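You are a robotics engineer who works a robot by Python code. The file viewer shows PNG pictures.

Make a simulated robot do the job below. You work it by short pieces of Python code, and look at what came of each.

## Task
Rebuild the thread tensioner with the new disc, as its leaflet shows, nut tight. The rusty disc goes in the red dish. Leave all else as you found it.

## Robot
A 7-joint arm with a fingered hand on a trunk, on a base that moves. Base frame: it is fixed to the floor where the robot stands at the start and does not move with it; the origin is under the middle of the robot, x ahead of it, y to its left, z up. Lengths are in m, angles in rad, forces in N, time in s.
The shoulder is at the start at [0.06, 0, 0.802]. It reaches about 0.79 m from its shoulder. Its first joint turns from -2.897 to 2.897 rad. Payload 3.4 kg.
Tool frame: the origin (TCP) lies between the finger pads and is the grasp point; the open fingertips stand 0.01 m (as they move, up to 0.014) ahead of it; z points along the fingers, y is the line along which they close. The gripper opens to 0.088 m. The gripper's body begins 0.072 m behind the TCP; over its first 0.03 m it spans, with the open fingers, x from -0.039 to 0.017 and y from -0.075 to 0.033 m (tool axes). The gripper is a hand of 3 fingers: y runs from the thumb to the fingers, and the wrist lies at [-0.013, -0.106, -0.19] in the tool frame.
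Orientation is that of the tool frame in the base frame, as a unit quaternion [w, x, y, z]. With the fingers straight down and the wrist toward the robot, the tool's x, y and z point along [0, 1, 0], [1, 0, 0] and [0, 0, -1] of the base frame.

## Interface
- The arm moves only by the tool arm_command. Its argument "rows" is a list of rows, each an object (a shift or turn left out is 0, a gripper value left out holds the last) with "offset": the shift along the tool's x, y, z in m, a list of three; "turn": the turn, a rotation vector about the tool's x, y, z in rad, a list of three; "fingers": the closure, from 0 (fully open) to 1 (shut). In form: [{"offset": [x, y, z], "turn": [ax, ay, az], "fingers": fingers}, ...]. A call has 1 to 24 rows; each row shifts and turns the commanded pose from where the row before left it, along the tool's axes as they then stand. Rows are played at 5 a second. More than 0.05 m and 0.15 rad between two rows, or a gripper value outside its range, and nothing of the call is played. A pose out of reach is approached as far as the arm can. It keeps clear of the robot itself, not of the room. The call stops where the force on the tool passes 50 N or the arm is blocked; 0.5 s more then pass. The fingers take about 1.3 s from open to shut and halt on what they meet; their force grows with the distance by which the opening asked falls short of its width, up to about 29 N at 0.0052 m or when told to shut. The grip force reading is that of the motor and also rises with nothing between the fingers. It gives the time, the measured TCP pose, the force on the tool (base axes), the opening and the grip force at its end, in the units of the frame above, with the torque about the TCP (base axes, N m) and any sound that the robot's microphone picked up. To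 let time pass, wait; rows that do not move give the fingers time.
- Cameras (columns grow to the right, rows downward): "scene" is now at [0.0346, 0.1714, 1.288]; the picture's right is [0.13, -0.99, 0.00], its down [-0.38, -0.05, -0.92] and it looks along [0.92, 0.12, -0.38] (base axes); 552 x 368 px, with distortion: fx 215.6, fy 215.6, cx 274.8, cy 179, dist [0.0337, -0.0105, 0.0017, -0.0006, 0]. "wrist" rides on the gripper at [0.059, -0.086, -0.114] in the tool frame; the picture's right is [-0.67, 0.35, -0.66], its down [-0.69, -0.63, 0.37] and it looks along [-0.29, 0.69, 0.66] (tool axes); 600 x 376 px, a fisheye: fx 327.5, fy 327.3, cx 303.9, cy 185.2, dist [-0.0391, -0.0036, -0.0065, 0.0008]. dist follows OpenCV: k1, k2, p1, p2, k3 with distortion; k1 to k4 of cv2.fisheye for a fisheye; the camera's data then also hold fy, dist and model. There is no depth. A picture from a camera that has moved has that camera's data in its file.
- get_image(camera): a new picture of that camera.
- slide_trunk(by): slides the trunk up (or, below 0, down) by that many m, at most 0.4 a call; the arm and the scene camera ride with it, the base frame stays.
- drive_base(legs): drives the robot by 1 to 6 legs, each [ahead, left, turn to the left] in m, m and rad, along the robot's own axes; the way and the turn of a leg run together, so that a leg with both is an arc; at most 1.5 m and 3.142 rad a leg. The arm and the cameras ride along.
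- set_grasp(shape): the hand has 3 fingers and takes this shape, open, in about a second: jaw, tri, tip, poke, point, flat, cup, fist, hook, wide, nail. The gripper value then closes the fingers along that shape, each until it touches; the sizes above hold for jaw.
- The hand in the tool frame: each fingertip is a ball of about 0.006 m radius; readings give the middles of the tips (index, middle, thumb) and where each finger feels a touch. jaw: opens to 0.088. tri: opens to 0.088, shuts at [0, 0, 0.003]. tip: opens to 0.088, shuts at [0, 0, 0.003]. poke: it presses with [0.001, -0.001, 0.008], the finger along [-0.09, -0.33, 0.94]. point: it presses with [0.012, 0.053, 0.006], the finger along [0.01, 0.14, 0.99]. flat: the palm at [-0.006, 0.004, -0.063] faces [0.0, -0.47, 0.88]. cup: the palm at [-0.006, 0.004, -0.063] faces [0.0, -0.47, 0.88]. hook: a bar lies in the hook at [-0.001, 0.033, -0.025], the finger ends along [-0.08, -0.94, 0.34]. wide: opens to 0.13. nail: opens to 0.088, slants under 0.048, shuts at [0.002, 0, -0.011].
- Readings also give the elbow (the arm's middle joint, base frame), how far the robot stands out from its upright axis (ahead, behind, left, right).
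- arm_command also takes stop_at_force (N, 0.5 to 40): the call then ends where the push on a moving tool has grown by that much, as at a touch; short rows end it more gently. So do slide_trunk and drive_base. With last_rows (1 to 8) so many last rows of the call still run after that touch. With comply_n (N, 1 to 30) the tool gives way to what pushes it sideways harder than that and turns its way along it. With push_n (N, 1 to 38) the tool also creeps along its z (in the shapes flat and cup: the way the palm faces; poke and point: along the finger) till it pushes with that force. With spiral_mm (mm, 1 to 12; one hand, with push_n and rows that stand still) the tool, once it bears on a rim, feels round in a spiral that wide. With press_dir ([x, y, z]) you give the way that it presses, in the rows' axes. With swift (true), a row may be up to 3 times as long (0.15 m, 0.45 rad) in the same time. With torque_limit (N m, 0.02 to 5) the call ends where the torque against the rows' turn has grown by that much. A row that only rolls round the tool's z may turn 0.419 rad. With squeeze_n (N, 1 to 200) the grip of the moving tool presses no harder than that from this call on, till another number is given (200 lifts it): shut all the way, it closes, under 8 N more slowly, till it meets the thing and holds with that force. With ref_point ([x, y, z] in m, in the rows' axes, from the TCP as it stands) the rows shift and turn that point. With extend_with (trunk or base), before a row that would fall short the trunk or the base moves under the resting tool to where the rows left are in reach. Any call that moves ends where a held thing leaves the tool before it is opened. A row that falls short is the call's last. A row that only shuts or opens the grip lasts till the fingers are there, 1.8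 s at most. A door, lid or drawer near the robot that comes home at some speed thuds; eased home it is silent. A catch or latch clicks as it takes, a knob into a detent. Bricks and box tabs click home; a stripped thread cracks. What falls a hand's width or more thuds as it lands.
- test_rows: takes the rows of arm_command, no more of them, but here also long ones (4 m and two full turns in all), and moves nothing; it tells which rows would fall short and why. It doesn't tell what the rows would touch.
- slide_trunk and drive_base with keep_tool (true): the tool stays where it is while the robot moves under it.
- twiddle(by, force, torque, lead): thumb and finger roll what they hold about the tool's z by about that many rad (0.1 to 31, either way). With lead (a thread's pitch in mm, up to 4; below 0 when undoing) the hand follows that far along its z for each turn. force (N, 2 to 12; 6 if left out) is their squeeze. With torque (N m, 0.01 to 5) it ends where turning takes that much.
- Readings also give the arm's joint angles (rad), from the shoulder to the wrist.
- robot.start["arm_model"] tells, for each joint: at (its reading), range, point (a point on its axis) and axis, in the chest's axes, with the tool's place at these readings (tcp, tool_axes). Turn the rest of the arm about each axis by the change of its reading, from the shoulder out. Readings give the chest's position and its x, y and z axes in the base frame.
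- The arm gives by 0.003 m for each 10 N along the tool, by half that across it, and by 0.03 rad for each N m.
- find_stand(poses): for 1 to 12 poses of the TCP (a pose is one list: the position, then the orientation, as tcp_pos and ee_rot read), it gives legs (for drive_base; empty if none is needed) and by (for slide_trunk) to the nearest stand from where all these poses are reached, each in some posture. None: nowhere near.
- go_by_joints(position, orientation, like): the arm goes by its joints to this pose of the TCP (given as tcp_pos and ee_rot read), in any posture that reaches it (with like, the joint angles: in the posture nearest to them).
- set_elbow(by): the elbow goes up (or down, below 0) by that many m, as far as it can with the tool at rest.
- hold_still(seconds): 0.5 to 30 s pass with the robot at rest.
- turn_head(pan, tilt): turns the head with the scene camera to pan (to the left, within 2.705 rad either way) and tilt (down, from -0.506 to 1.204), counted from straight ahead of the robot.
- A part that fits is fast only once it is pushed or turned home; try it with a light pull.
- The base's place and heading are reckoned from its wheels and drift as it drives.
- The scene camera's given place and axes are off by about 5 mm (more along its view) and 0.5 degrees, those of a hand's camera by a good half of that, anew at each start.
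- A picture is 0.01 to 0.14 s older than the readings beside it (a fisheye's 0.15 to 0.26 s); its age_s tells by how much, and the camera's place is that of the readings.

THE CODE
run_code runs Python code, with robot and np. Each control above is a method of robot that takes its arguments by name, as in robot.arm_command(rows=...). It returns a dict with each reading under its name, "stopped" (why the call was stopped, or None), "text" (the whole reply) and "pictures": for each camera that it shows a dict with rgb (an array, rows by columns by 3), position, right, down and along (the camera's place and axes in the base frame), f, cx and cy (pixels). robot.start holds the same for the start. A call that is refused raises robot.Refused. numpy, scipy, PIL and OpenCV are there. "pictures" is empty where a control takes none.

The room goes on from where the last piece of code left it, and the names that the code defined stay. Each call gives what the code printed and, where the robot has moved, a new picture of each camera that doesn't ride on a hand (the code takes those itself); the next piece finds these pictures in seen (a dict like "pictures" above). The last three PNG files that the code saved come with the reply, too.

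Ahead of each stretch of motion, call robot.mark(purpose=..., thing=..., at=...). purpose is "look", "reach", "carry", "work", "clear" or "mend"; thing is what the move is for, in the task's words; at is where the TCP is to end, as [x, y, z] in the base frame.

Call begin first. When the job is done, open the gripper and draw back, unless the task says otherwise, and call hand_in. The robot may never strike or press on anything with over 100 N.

Request:
begin()

```text
The code runs in /workdir/runs/start0.
clock: 0.0
tcp_pos: [0.4213, 0.1382, 1.0702]
ee_rot: [-0.001, 0.707, 0.708, 0.0]
force: [-0.3, 0.6, 0.2]
moment: [0.01, 0.0, 0.0]
gripper_width: 0.0873
grip_force: 0.0
shape: jaw
fingertips: [[0.005, 0.0486, 0.0016], [-0.0085, 0.0509, 0.0031], [-0.0001, -0.0497, 0.0012]]
joint angles: [-0.326, 0.031, 0.136, 0.962, -0.276, 1.555, 0.38]
elbow: [0.0999, 0.0198, 1.0616]
trunk travel left (down, up): [-0.275, 0.315]
robot x, y, heading: [-0.0005, -0.0014, -0.0]
stands out: [0.484, 0.245, 0.245, 0.236]
chest position: [-0.0013, 0.0008, 0.802]
chest axes: [[1.0, 0.0, 0.0005], [0.0, 1.0, -0.0007], [-0.0005, 0.0007, 1.0]]
head pan, tilt: [0.129, 0.393]
at 0 s; pictures: scene
```

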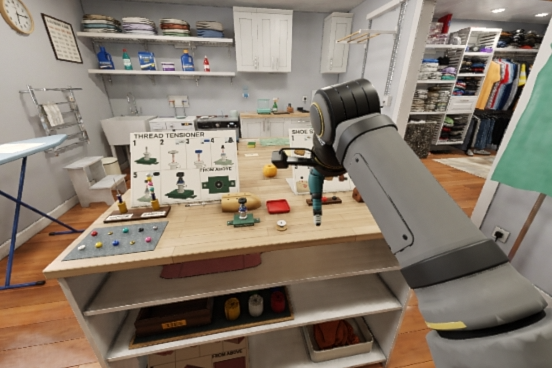

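```python
from PIL import Image
import cv2, json
print(robot.start.keys())
print({k:v for k,v in robot.start.items() if k not in ('pictures','text')})
p=robot.get_image(camera='scene')
print(p.keys())
s=p['pictures']['scene']
print({k:v for k,v in s.items() if k!='rgb'})
Image.fromarray(s['rgb']).crop((60,110,400,290)).resize((1700,900),Image.LANCZOS).save('a.png')
w=robot.get_image(camera='wrist')['pictures']['wrist']
print({k:v for k,v in w.items() if k!='rgb'})
Image.fromarray(w['rgb']).resize((1200,752),Image.LANCZOS).save('b.png')
```

```text
dict_keys(['stopped', 'text', 'clock', 'tcp_pos', 'ee_rot', 'force', 'moment', 'gripper_width', 'grip_force', 'shape', 'fingertips', 'joint angles', 'elbow', 'trunk travel left (down, up)', 'robot x, y, heading', 'stands out', 'chest position', 'chest axes', 'head pan, tilt', 'pictures', 'arm_model'])
{'stopped': None, 'clock': 0.0, 'tcp_pos': [0.4213, 0.1382, 1.0702], 'ee_rot': [-0.001, 0.707, 0.708, 0.0], 'force': [-0.3, 0.6, 0.2], 'moment': [0.01, 0.0, 0.0], 'gripper_width': 0.0873, 'grip_force': 0.0, 'shape': 'jaw', 'fingertips': [[0.005, 0.0486, 0.0016], [-0.0085, 0.0509, 0.0031], [-0.0001, -0.0497, 0.0012]], 'joint angles': [-0.326, 0.031, 0.136, 0.962, -0.276, 1.555, 0.38], 'elbow': [0.0999, 0.0198, 1.0616], 'trunk travel left (down, up)': [-0.275, 0.315], 'robot x, y, heading': [-0.0005, -0.0014, -0.0], 'stands out': [0.484, 0.245, 0.245, 0.236], 'chest position': [-0.0013, 0.0008, 0.802], 'chest axes': [[1.0, 0.0, 0.0005], [0.0, 1.0, -0.0007], [-0.0005, 0.0007, 1.0]], 'head pan, tilt': [0.129, 0.393], 'arm_model': {'at': [-0.3262, 0.03211, 0.13666, 0.96185, -0.27559, 1.55474, 0.38118], 'range': [[-2.86234, 2.86234], [-1.46608, 2.05949], [-2.56563, 2.56563], [0.03491, 2.56563], [-2.86234, 2.86234], [-2.00713, 2.00713],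 [-3.00197, 3.00197]], 'point': [[0.0603, -0.0005, -0.1532], [0.0604, -0.0006, 0.0003], [0.0628, 0.0002, 0.0784], [0.0991, 0.0172, 0.2595], [0.1571, 0.0456, 0.3424], [0.3158, 0.1241, 0.4577], [0.3578, 0.1241, 0.4017]], 'axis': [[-0.0005, 0.0007, -1.0], [-0.3204, 0.9473, 0.0008], [0.0309, 0.0095, 0.9995], [-0.4463, 0.8949, 0.0052], [0.7512, 0.3715, 0.5456], [-0.2972, 0.9284, -0.223], [0.6013, 0.0006, -0.799]], 'slides': [False, False, False, False, False, False, False], 'tcp': [0.4215, 0.1369, 0.2678], 'tool_axes': [[0.0, 1.0, 0.0008], [1.0, 0.0, -0.0006], [-0.0006, 0.0008, -1.0]]}}
dict_keys(['stopped', 'text', 'taken', 'pictures'])
{'position': array([0.0346, 0.1714, 1.288 ]), 'right': array([ 1.294e-01, -9.916e-01,  8.000e-04]), 'down': array([-0.3788, -0.0502, -0.9241]), 'along': array([ 0.9164,  0.1193, -0.3821]), 'f': 215.6, 'cx': 274.8, 'cy': 179.0, 'fy': 215.6, 'dist': array([ 0.0337, -0.0105,  0.0017, -0.0006,  0.    ]), 'model': 'radial', 'age_s': 0.093}
{'position': array([0.3338, 0.1963, 1.1845]), 'right': array([ 0.3479, -0.669 ,  0.6569]), 'down': array([-0.6298, -0.6857, -0.3648]), 'along': array([ 0.6944, -0.2868, -0.66  ]), 'f': 327.5, 'cx': 303.9, 'cy': 185.2, 'fy': 327.3, 'dist': array([-0.0391, -0.0036, -0.0065,  0.0008]), 'model': 'fisheye', 'age_s': 0.196}
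at 0 s; pictures: a.png, b.png
```

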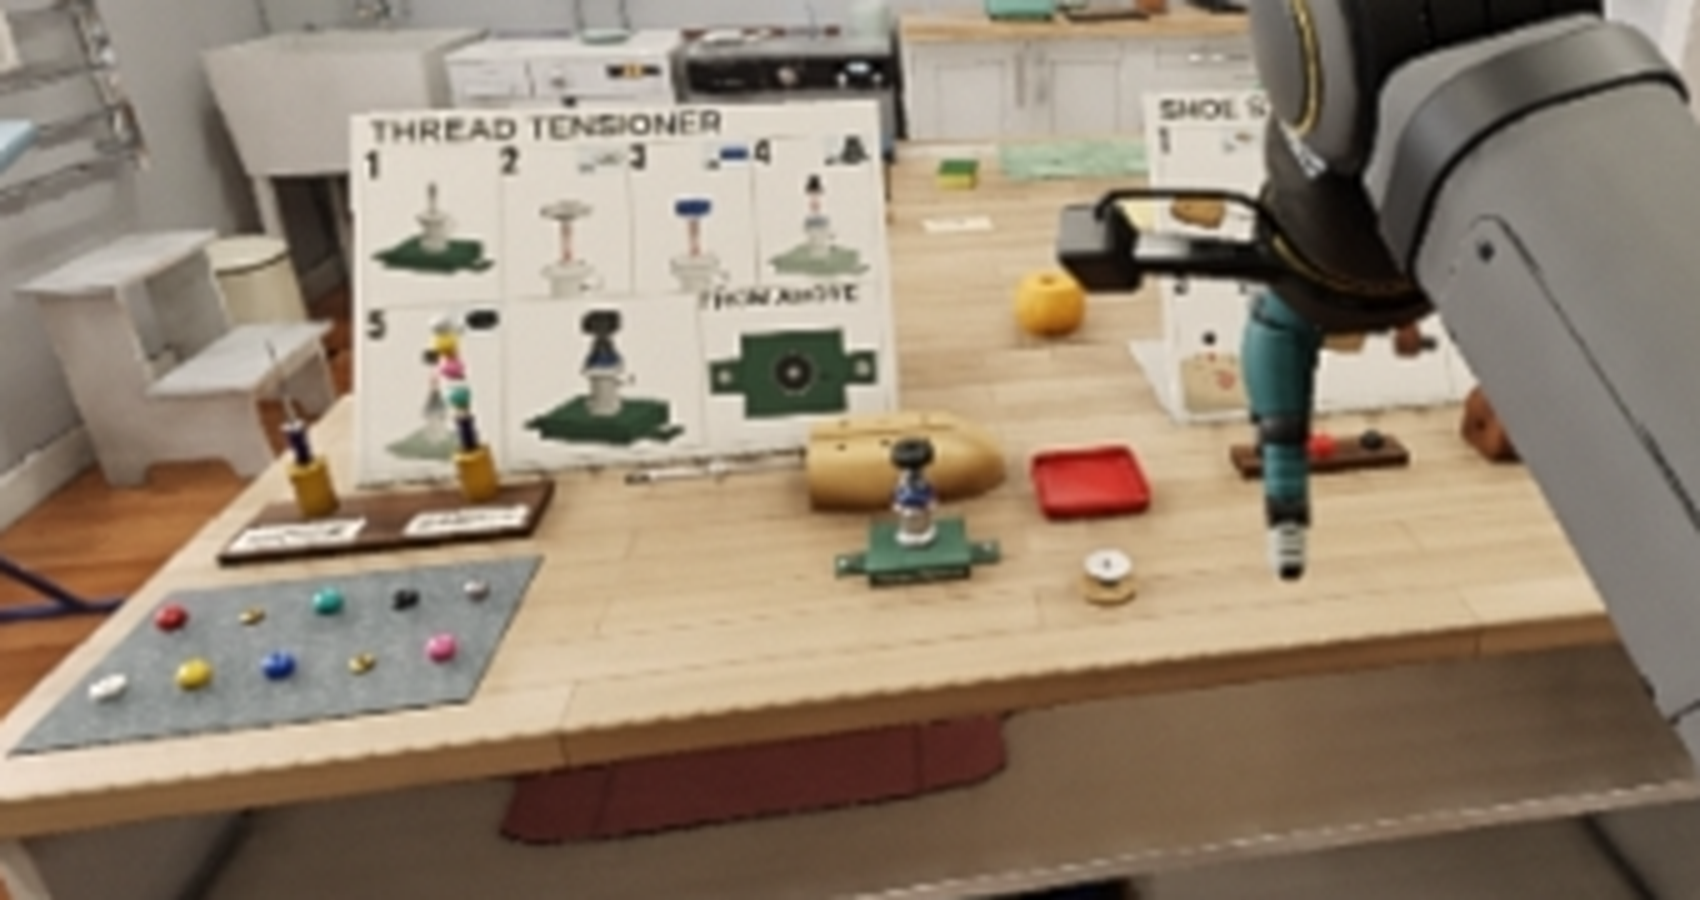

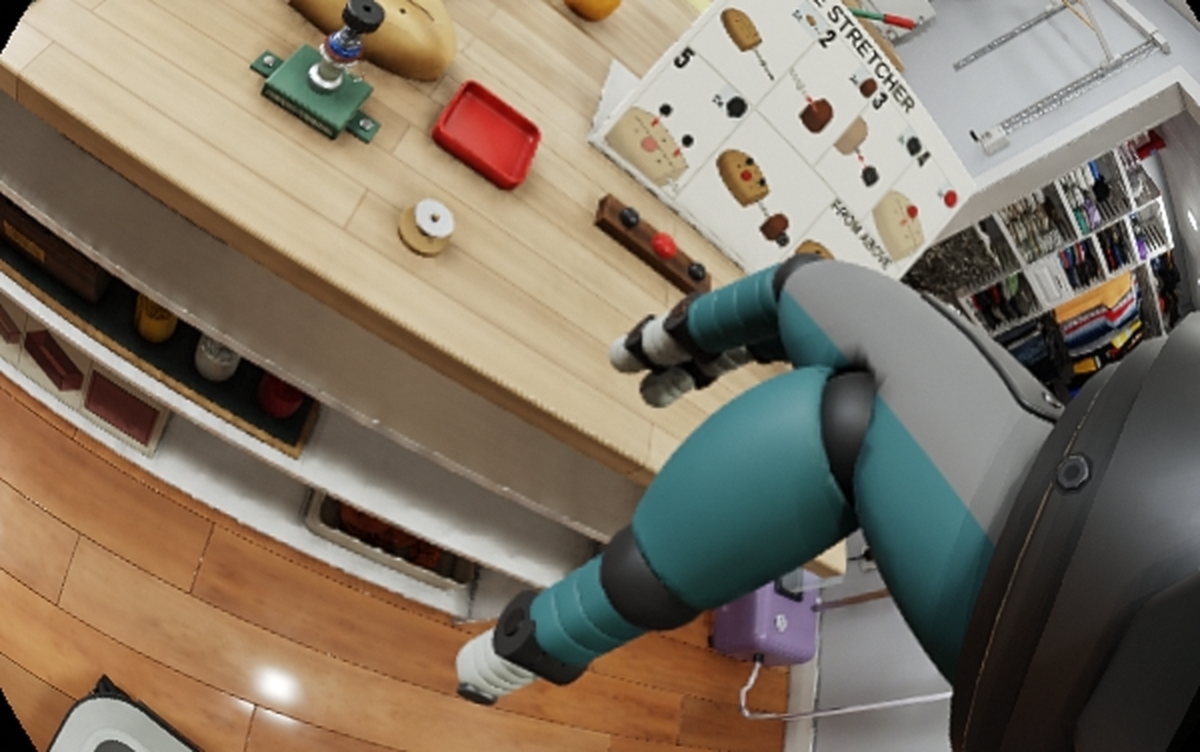

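```python
from scipy.spatial.transform import Rotation as Rot
from scipy.optimize import least_squares
np.set_printoptions(precision=4,suppress=True)
def Kof(c): return np.array([[c['f'],0,c['cx']],[0,c.get('fy',c['f']),c['cy']],[0,0,1.]])
def Rof(c): return np.array([c['right'],c['down'],c['along']],float).T
def ray(c,u,v):
    pt=np.array([[[u,v]]],float)
    if c['model']=='fisheye': q=cv2.fisheye.undistortPoints(pt,Kof(c),np.array(c['dist'],float))[0,0]
    else: q=cv2.undistortPoints(pt,Kof(c),np.array(c['dist'],float))[0,0]
    d=Rof(c)@np.array([q[0],q[1],1.]); return np.array(c['position'],float),d/np.linalg.norm(d)
def proj(c,P):
    P=np.atleast_2d(np.array(P,float)); q=(P-np.array(c['position']))@Rof(c)
    if c['model']=='fisheye':
        r=np.hypot(q[:,0],q[:,1]); th=np.arctan2(r,q[:,2]); k=c['dist']
        td=th*(1+k[0]*th**2+k[1]*th**4+k[2]*th**6+k[3]*th**8)
        o=np.stack([c['f']*td*q[:,0]/np.maximum(r,1e-12)+c['cx'],c['fy']*td*q[:,1]/np.maximum(r,1e-12)+c['cy']],1)
    else: o=cv2.projectPoints(q.reshape(-1,1,3),np.zeros(3),np.zeros(3),Kof(c),np.array(c['dist'],float))[0][:,0]
    return o
def onz(c,u,v,z):
    o,d=ray(c,u,v); return o+d*(z-o[2])/d[2]
def tri(obs):
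    A=np.zeros((3,3));b=np.zeros(3)
    rs=[ray(*o) for o in obs]
    for o,d in rs:
        M=np.eye(3)-np.outer(d,d);A+=M;b+=M@o
    P=np.linalg.solve(A,b)
    return P,[float(np.linalg.norm(np.cross(P-o,d))) for o,d in rs]
def shot(cam,n=6):
    ps=[robot.get_image(camera=cam)['pictures'][cam] for i in range(n)]
    c=dict(ps[-1]); c['rgb']=np.clip(np.mean([p['rgb'].astype(float) for p in ps],0),0,255).round().astype(np.uint8)
    return c
from PIL import ImageDraw
def crop(c,box,k,name,grid=0,pts=None):
    im=Image.fromarray(c['rgb']).crop(box); im=im.resize((im.width*k,im.height*k),Image.BICUBIC)
    d=ImageDraw.Draw(im)
    if grid:
        for u in range((box[0]//grid+1)*grid,box[2],grid):
            x=(u-box[0]+.5)*k; d.line([(x,0),(x,8)],fill=(255,0,255)); d.text((x+2,8),str(u),fill=(255,0,255))
        for v in range((box[1]//grid+1)*grid,box[3],grid):
            y=(v-box[1]+.5)*k; d.line([(0,y),(8,y)],fill=(255,0,255)); d.text((10,y-5),str(v),fill=(255,0,255))
    if pts is not None:
        for u,v in pts:
            x=(u-box[0]+.5)*k;y=(v-box[1]+.5)*k; d.ellipse([x-2,y-2,x+2,y+2],fill=(255,0,255))
    if name: im.save(name)
    return im
S0=shot('scene',10); W0=shot('wrist',10)
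crop(S0,(122,122,250,215),11,'a.png',10)
crop(S0,(215,185,305,240),14,'b.png',10)
crop(W0,(110,0,290,140),7,'c.png',10)
```

```text
at 0 s; pictures: a.png, b.png, c.png
```

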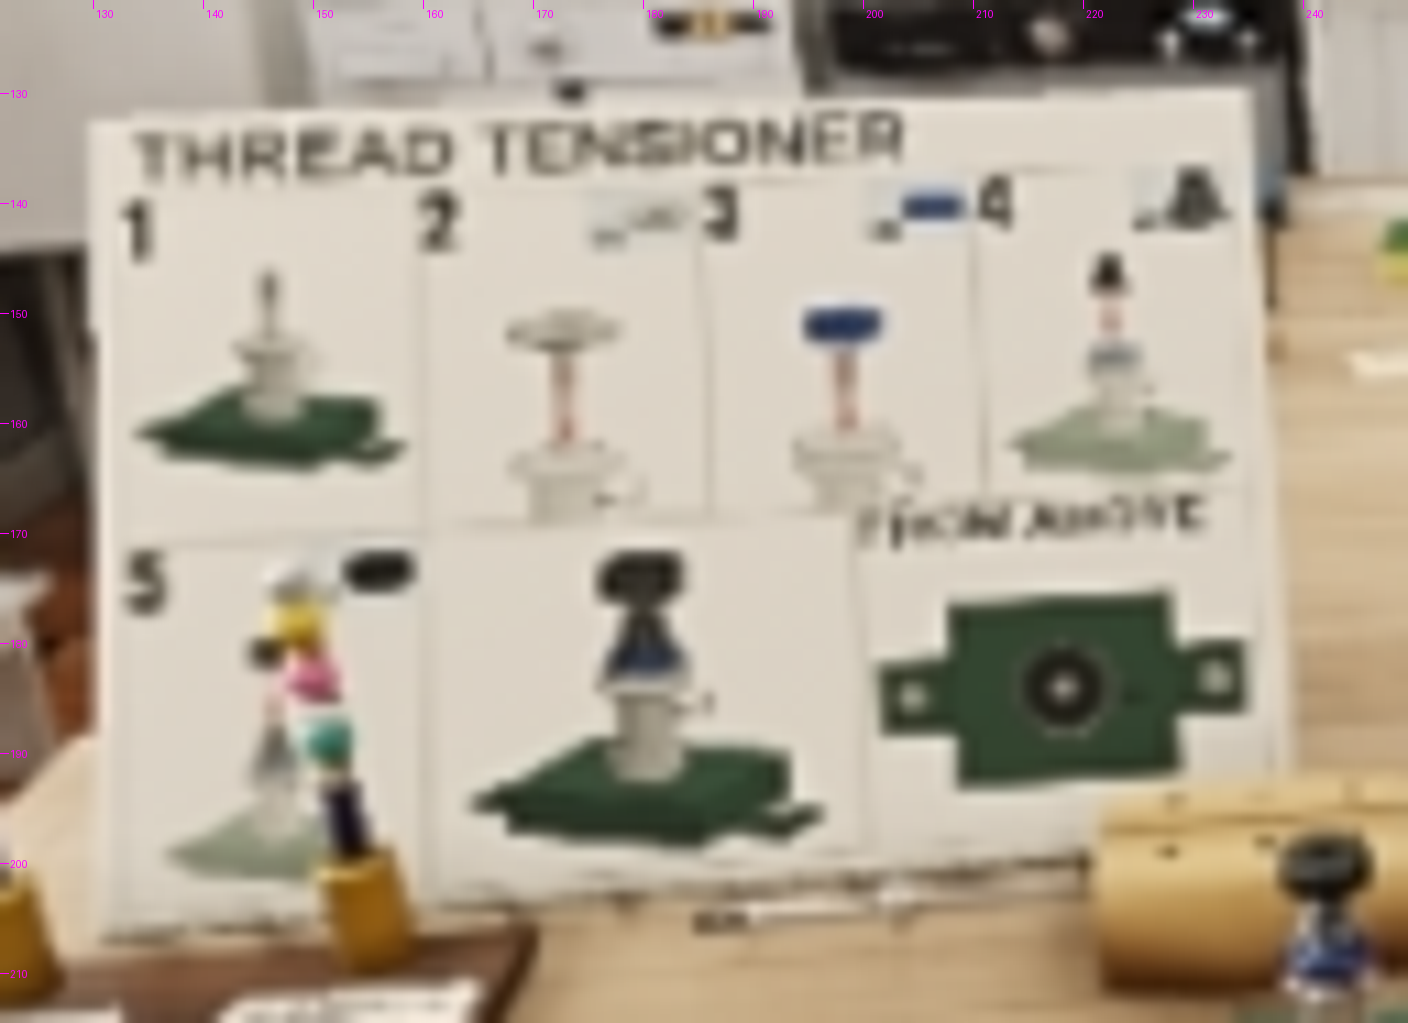

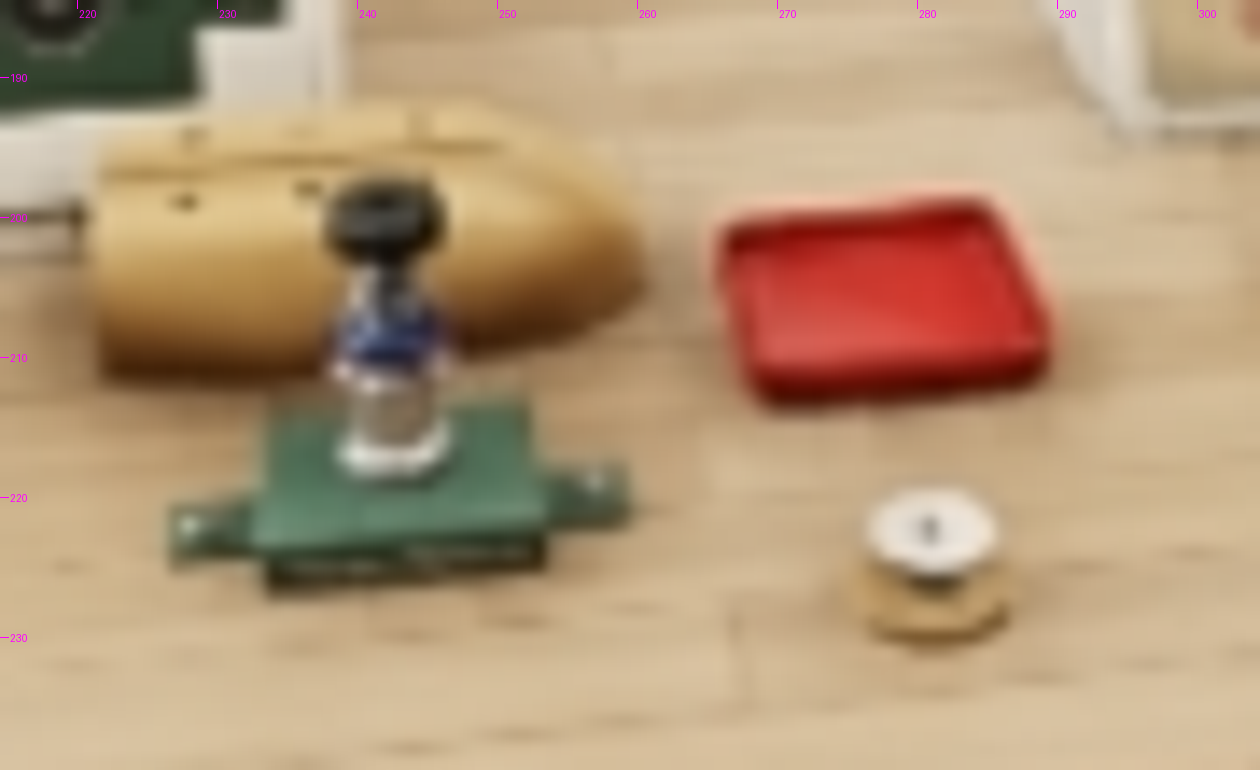

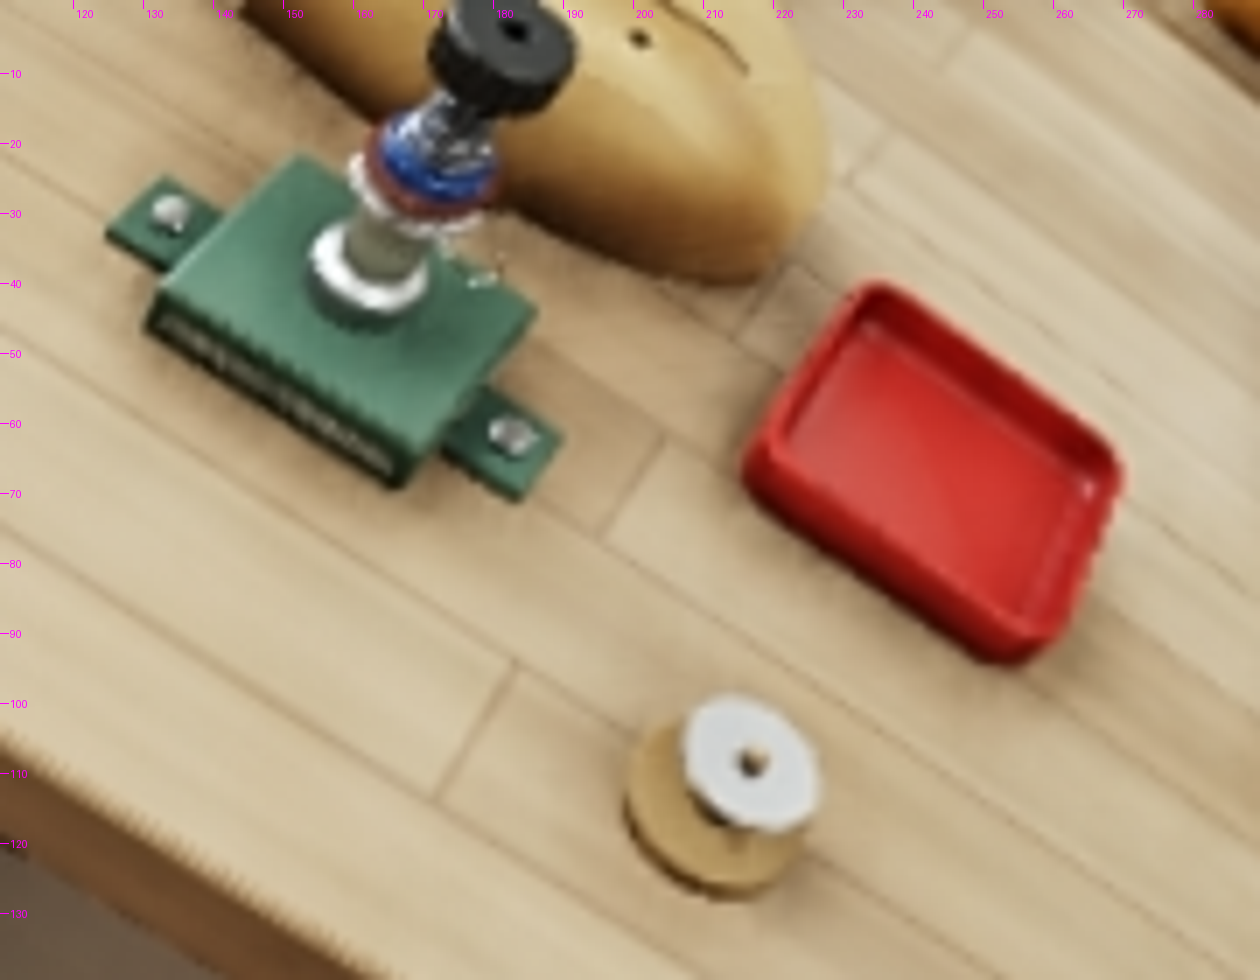

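```python
pairs={'nut':((242,199.3),(183,3.8)),'disc':((281,222.2),(216.7,108.3)),'scrL':((228,222),(134,30)),'scrR':((257,219),(182.5,61.7)),
'baseFL':((232.5,223.5),(132,41)),'baseFR':((253.5,222),(168.5,64.5)),'baseBR':((252.3,212.8),(186,44)),'baseBL':((233.5,213.5),(152.3,21.6)),
'dishBL':((266,201),(234,40)),'dishBR':((285,199),(269.5,66)),'botFL':((233.3,227),(130,46.3)),'botFR':((253.5,225),(166,69.5))}
for k,(a,b) in pairs.items():
    P,e=tri([(S0,*a),(W0,*b)]); print(k,P,np.round(e,4))
Image.fromarray(S0['rgb']).resize((1656,1104),Image.BICUBIC).save('a.png')
```

```text
nut [0.6729 0.3655 0.9375] [0.0037 0.0037]
disc [0.6272 0.2257 0.8904] [0.0024 0.0024]
scrL [0.6687 0.4194 0.8429] [0.0059 0.0059]
scrR [0.6657 0.3134 0.869 ] [0.003 0.003]
baseFL [0.6276 0.3876 0.8672] [0.0058 0.0058]
baseFR [0.6362 0.3188 0.8756] [0.0033 0.0033]
baseBR [0.6888 0.334  0.8774] [0.0044 0.0044]
baseBL [0.675  0.3986 0.876 ] [0.0059 0.0059]
dishBL [0.764  0.2966 0.8885] [0.0042 0.0042]
dishBR [0.7334 0.222  0.9203] [0.0028 0.0028]
botFL [0.6316 0.3884 0.8513] [0.0044 0.0044]
botFR [0.6412 0.3203 0.8601] [0.0035 0.0035]
at 0 s; pictures: a.png
```

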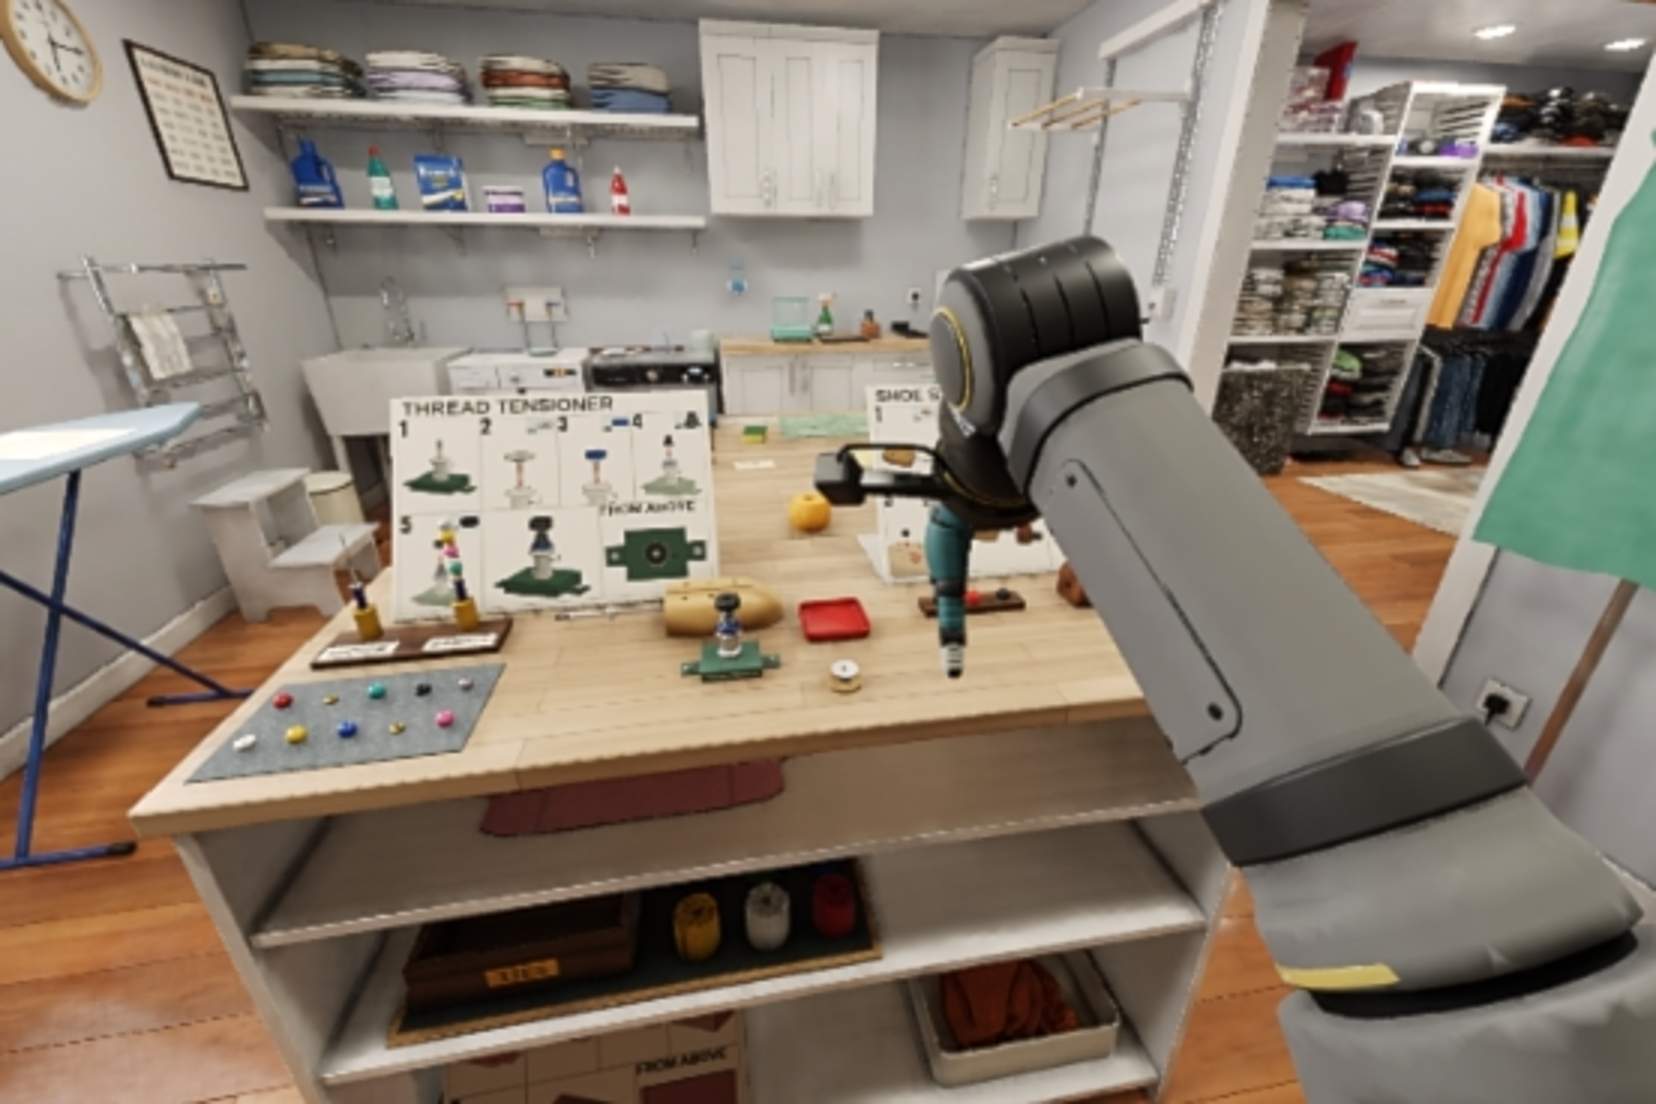

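```python
AM=robot.start['arm_model']
def fk(q):
    R=np.eye(3);t=np.zeros(3);pts=[]
    for i in range(7):
        a=np.array(AM['axis'][i]);p=np.array(AM['point'][i]);pts.append(R@p+t)
        Ri=Rot.from_rotvec(a/np.linalg.norm(a)*(q[i]-AM['at'][i])).as_matrix()
        t=R@(p-Ri@p)+t;R=R@Ri
    return R@np.array(AM['tcp'])+t,R@np.array(AM['tool_axes']).T,pts
def Ryaw(a):
    a=np.radians(a);y=np.array([np.cos(a),np.sin(a),0]);z=np.array([0,0,-1.]);return np.array([np.cross(y,z),y,z]).T
def quat(R):
    x=Rot.from_matrix(R).as_quat();return [x[3],x[0],x[1],x[2]]
def Rq(q): return Rot.from_quat([q[1],q[2],q[3],q[0]]).as_matrix()
rng=np.array(AM['range'])
def ik(P,R,q0=None):
    q0=np.array(AM['at']) if q0 is None else q0
    def f(q):
        p,r,_=fk(q);return np.r_[(p-P)*100,Rot.from_matrix(r@R.T).as_rotvec()*30,0.05*(q-q0)]
    s=least_squares(f,q0,bounds=(rng[:,0],rng[:,1]));return s.x,np.linalg.norm(s.fun[:6])
for z in (0.85,0.87):
    print(z,[onz(S0,u/3,v/3,z) for u,v in [(130,815),(520,768),(1070,708)]], onz(W0,0,32,z),onz(W0,322,235,z))
for st in [(0.18,0.22,0.802),(0.18,0.22,0.88)]:
  for yaw in (30,50,70):
    for P in [(0.67,0.365,1.03),(0.67,0.365,0.91),(0.77,0.26,0.88),(0.63,0.225,0.88),(0.6,0.48,0.86)]:
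        q,e=ik(np.array(P)-st,Ryaw(yaw));print(st,yaw,P,np.round(q,2),round(e,3))
print(robot.find_stand(poses=[list(P)+quat(Ryaw(50)) for P in [(0.67,0.365,1.03),(0.67,0.365,0.91),(0.77,0.26,0.88),(0.63,0.225,0.88),(0.6,0.48,0.86)]]))
```

```text
0.85 [array([0.3908, 0.8181, 0.85  ]), array([0.4817, 0.5194, 0.85  ]), array([ 0.6423, -0.0166,  0.85  ])] [0.4755 0.5372 0.85  ] [ 0.6376 -0.0152  0.85  ]
0.87 [array([0.3745, 0.7886, 0.87  ]), array([0.4613, 0.5035, 0.87  ]), array([ 0.6146, -0.008 ,  0.87  ])] [0.467  0.5168 0.87  ] [ 0.6194 -0.0025  0.87  ]
(0.18, 0.22, 0.802) 30 (0.67, 0.365, 1.03) [-0.1   0.23  0.19  0.87  0.11  1.42 -0.23] 0.0
(0.18, 0.22, 0.802) 30 (0.67, 0.365, 0.91) [-0.19  0.04  0.05  1.52  0.21  0.97 -0.35] 0.0
(0.18, 0.22, 0.802) 30 (0.77, 0.26, 0.88) [ 0.23  0.42  0.26  1.13  0.24  1.05 -0.6 ] 0.0
(0.18, 0.22, 0.802) 30 (0.63, 0.225, 0.88) [-0.19 -0.15 -0.34  1.81  0.41  0.99 -0.82] 0.0
(0.18, 0.22, 0.802) 30 (0.6, 0.48, 0.86) [-0.42 -0.03  0.2   1.76 -0.07  0.77  0.13] 0.0
(0.18, 0.22, 0.802) 50 (0.67, 0.365, 1.03) [ 0.03  0.38  0.35  0.68  0.23  1.57 -0.55] 0.0
(0.18, 0.22, 0.802) 50 (0.67, 0.365, 0.91) [-0.05  0.12  0.11  1.42  0.44  1.12 -0.81] 0.0
(0.18, 0.22, 0.802) 50 (0.77, 0.26, 0.88) [ 0.33  0.59  0.43  0.9   0.27  1.27 -0.92] 0.0
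(0.18, 0.22, 0.802) 50 (0.63, 0.225, 0.88) [ 0.   -0.02 -0.24  1.68  0.61  1.23 -1.25] 0.0
(0.18, 0.22, 0.802) 50 (0.6, 0.48, 0.86) [-0.35  0.    0.16  1.72  0.29  0.83 -0.49] 0.0
(0.18, 0.22, 0.802) 70 (0.67, 0.365, 1.03) [ 0.    0.66  0.59  0.24  0.11  1.85 -0.76] 0.701
(0.18, 0.22, 0.802) 70 (0.67, 0.365, 0.91) [ 0.1   0.27  0.26  1.25  0.51  1.34 -1.12] 0.0
(0.18, 0.22, 0.802) 70 (0.77, 0.26, 0.88) [ 0.21  0.97  0.55  0.26  0.14  1.71 -1.12] 0.012
(0.18, 0.22, 0.802) 70 (0.63, 0.225, 0.88) [ 0.19  0.12 -0.08  1.51  0.66  1.47 -1.55] 0.0
(0.18, 0.22, 0.802) 70 (0.6, 0.48, 0.86) [-0.23  0.09  0.23  1.62  0.5   1.   -0.95] 0.0
(0.18, 0.22, 0.88) 30 (0.67, 0.365, 1.03) [-0.17  0.07  0.07  1.35  0.18  1.11 -0.32] 0.0
(0.18, 0.22, 0.88) 30 (0.67, 0.365, 0.91) [-0.18  0.04  0.06  1.77  0.26  0.73 -0.43] 0.0
(0.18, 0.22, 0.88) 30 (0.77, 0.26, 0.88) [ 0.29  0.42  0.32  1.39  0.27  0.81 -0.69] 0.0
(0.18, 0.22, 0.88) 30 (0.63, 0.225, 0.88) [-0.16 -0.12 -0.33  2.02  0.53  0.78 -0.99] 0.001
(0.18, 0.22, 0.88) 30 (0.6, 0.48, 0.86) [-0.4   0.02  0.22  1.96 -0.13  0.53  0.19] 0.0
(0.18, 0.22, 0.88) 50 (0.67, 0.365, 1.03) [-0.03  0.16  0.15  1.23  0.4   1.25 -0.74] 0.0
(0.18, 0.22, 0.88) 50 (0.67, 0.365, 0.91) [-0.04  0.12  0.12  1.67  0.51  0.9  -0.95] 0.0
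(0.18, 0.22, 0.88) 50 (0.77, 0.26, 0.88) [ 0.4   0.57  0.46  1.2   0.31  1.03 -1.04] 0.0
(0.18, 0.22, 0.88) 50 (0.63, 0.225, 0.88) [ 0.04  0.01 -0.21  1.9   0.68  1.03 -1.42] 0.0
(0.18, 0.22, 0.88) 50 (0.6, 0.48, 0.86) [-0.3   0.05  0.23  1.92  0.36  0.59 -0.6 ] 0.001
(0.18, 0.22, 0.88) 70 (0.67, 0.365, 1.03) [ 0.13  0.32  0.33  1.04  0.45  1.46 -1.02] 0.0
(0.18, 0.22, 0.88) 70 (0.67, 0.365, 0.91) [ 0.11  0.25  0.25  1.52  0.56  1.12 -1.28] 0.0
(0.18, 0.22, 0.88) 70 (0.77, 0.26, 0.88) [ 0.4   0.77  0.57  0.91  0.23  1.32 -1.27] 0.0
(0.18, 0.22, 0.88) 70 (0.63, 0.225, 0.88) [ 0.22  0.15 -0.05  1.74  0.68  1.27 -1.7 ] 0.0
(0.18, 0.22, 0.88) 70 (0.6, 0.48, 0.86) [-0.15  0.14  0.31  1.82  0.57  0.79 -1.1 ] 0.001
{'stopped': None, 'text': 'legs: [[0.225, 0.075, 0.0]]\nby: 0.2', 'legs': [[0.225, 0.075, 0.0]], 'by': 0.2, 'pictures': {}}
at 0 s; pictures: scene
```

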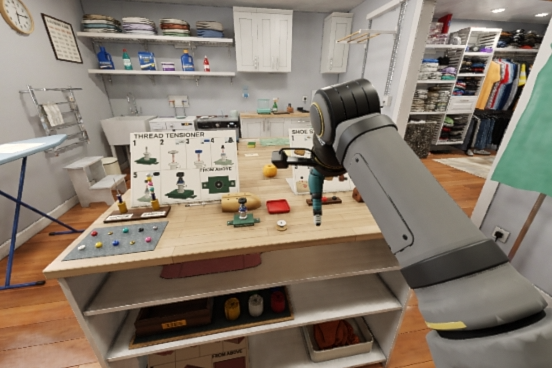

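```python
robot.mark(purpose='reach',thing='thread tensioner',at=[0.62,0.33,1.07])
r=robot.drive_base(legs=[[0.26,0.05,0.29]])
print(r['text'])
S1=shot('scene',8); W1=shot('wrist',8)
print({k:v for k,v in S1.items() if k!='rgb'})
Image.fromarray(S1['rgb']).resize((1656,1104),Image.BICUBIC).save('a.png')
Image.fromarray(W1['rgb']).resize((1500,940),Image.BICUBIC).save('b.png')
```

```text
clock: 2.0
tcp_pos: [0.6088, 0.3422, 1.0693]
ee_rot: [0.001, 0.595, 0.804, 0.0]
force: [-0.2, -0.7, -0.7]
moment: [0.0, 0.01, 0.03]
gripper_width: 0.0874
grip_force: 0.1
shape: jaw
fingertips: [[0.005, 0.0486, 0.0016], [-0.0085, 0.0509, 0.0031], [-0.0001, -0.0497, 0.0012]]
joint angles: [-0.326, 0.031, 0.136, 0.963, -0.278, 1.553, 0.382]
elbow: [0.3352, 0.1338, 1.06]
trunk travel left (down, up): [-0.275, 0.315]
robot x, y, heading: [0.2499, 0.0838, 0.296]
stands out: [0.484, 0.255, 0.279, 0.255]
chest position: [0.2466, 0.0875, 0.8017]
chest axes: [[0.9563, 0.2924, 0.0007], [-0.2924, 0.9563, -0.0007], [-0.0009, 0.0004, 1.0]]
head pan, tilt: [0.129, 0.393]
{'position': array([0.23  , 0.2606, 1.288 ]), 'right': array([ 0.4138, -0.9104,  0.0008]), 'down': array([-0.3474, -0.1587, -0.9242]), 'along': array([ 0.8415,  0.3821, -0.3819]), 'f': 215.6, 'cx': 274.8, 'cy': 179.0, 'fy': 215.6, 'dist': array([ 0.0337, -0.0105,  0.0017, -0.0006,  0.    ]), 'model': 'radial', 'age_s': 0.122}
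at 2 s; pictures: scene, a.png, b.png
```

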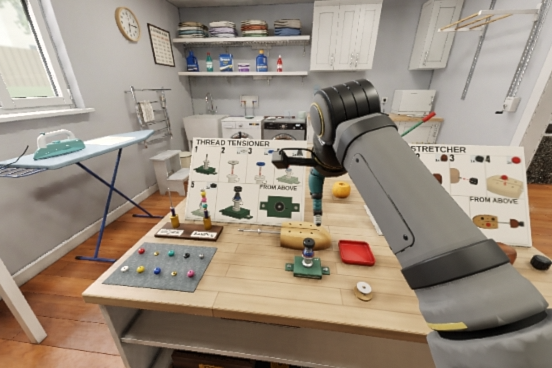

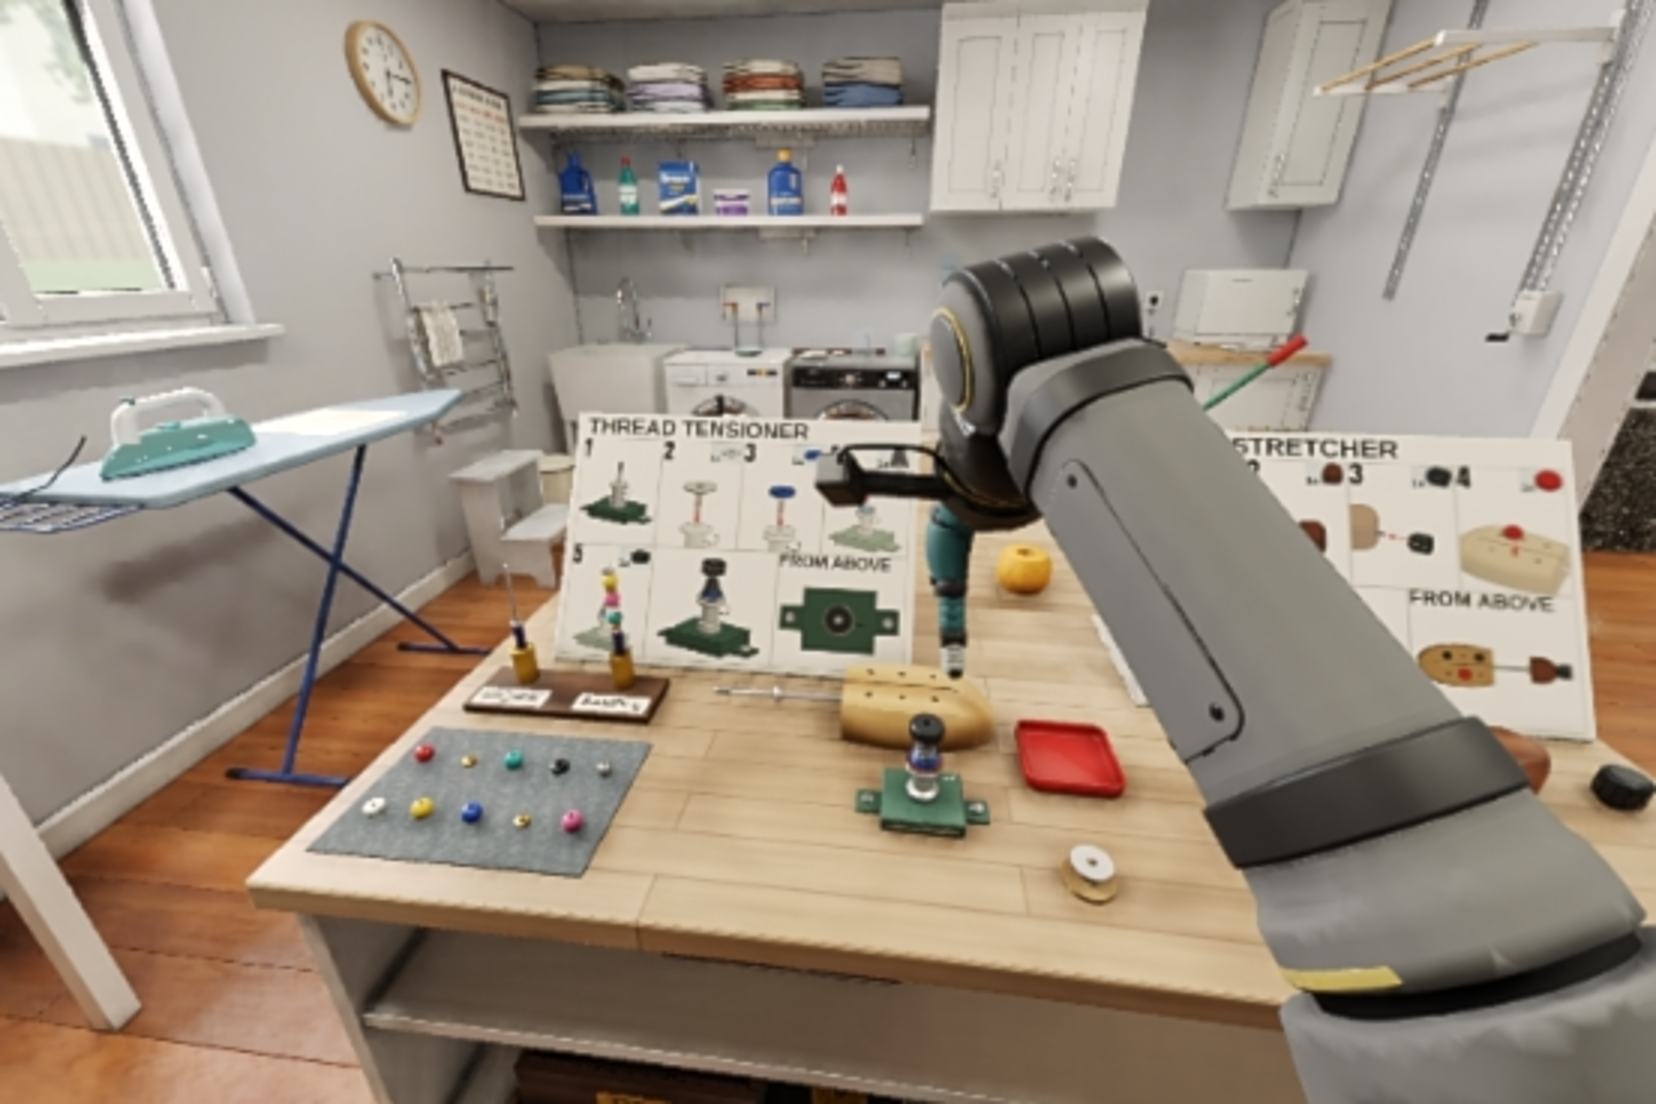

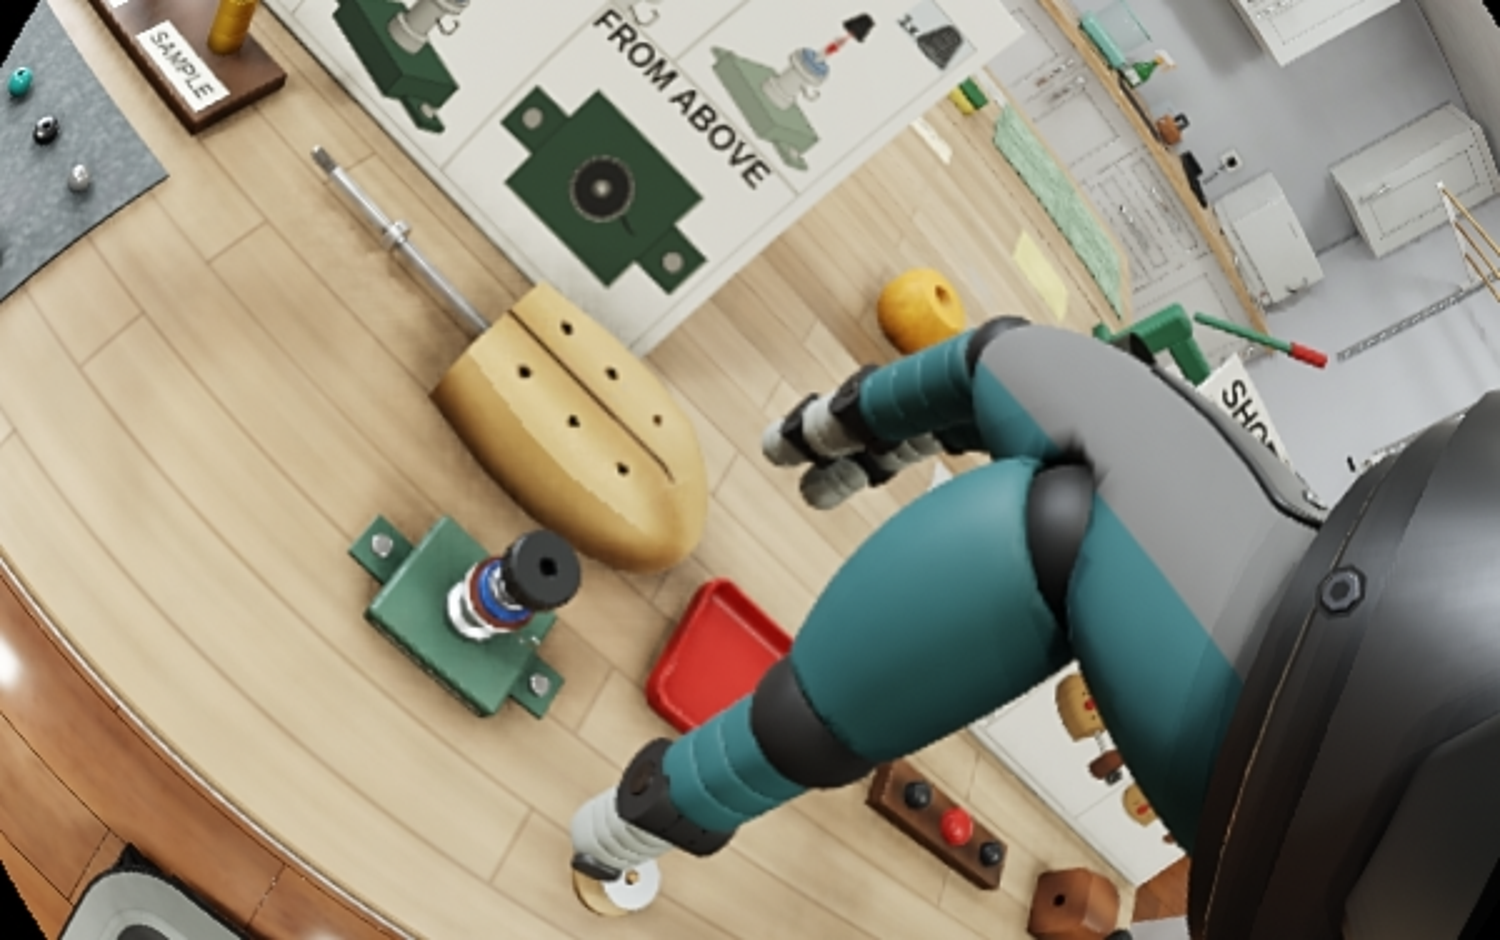

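```python
crop(W1,(130,195,250,295),10,'a.png',10)
crop(S1,(278,228,385,308),12,'b.png',10)
crop(S1,(180,132,312,228),11,'c.png',10)
```

```text
at 2 s; pictures: a.png, b.png, c.png
```

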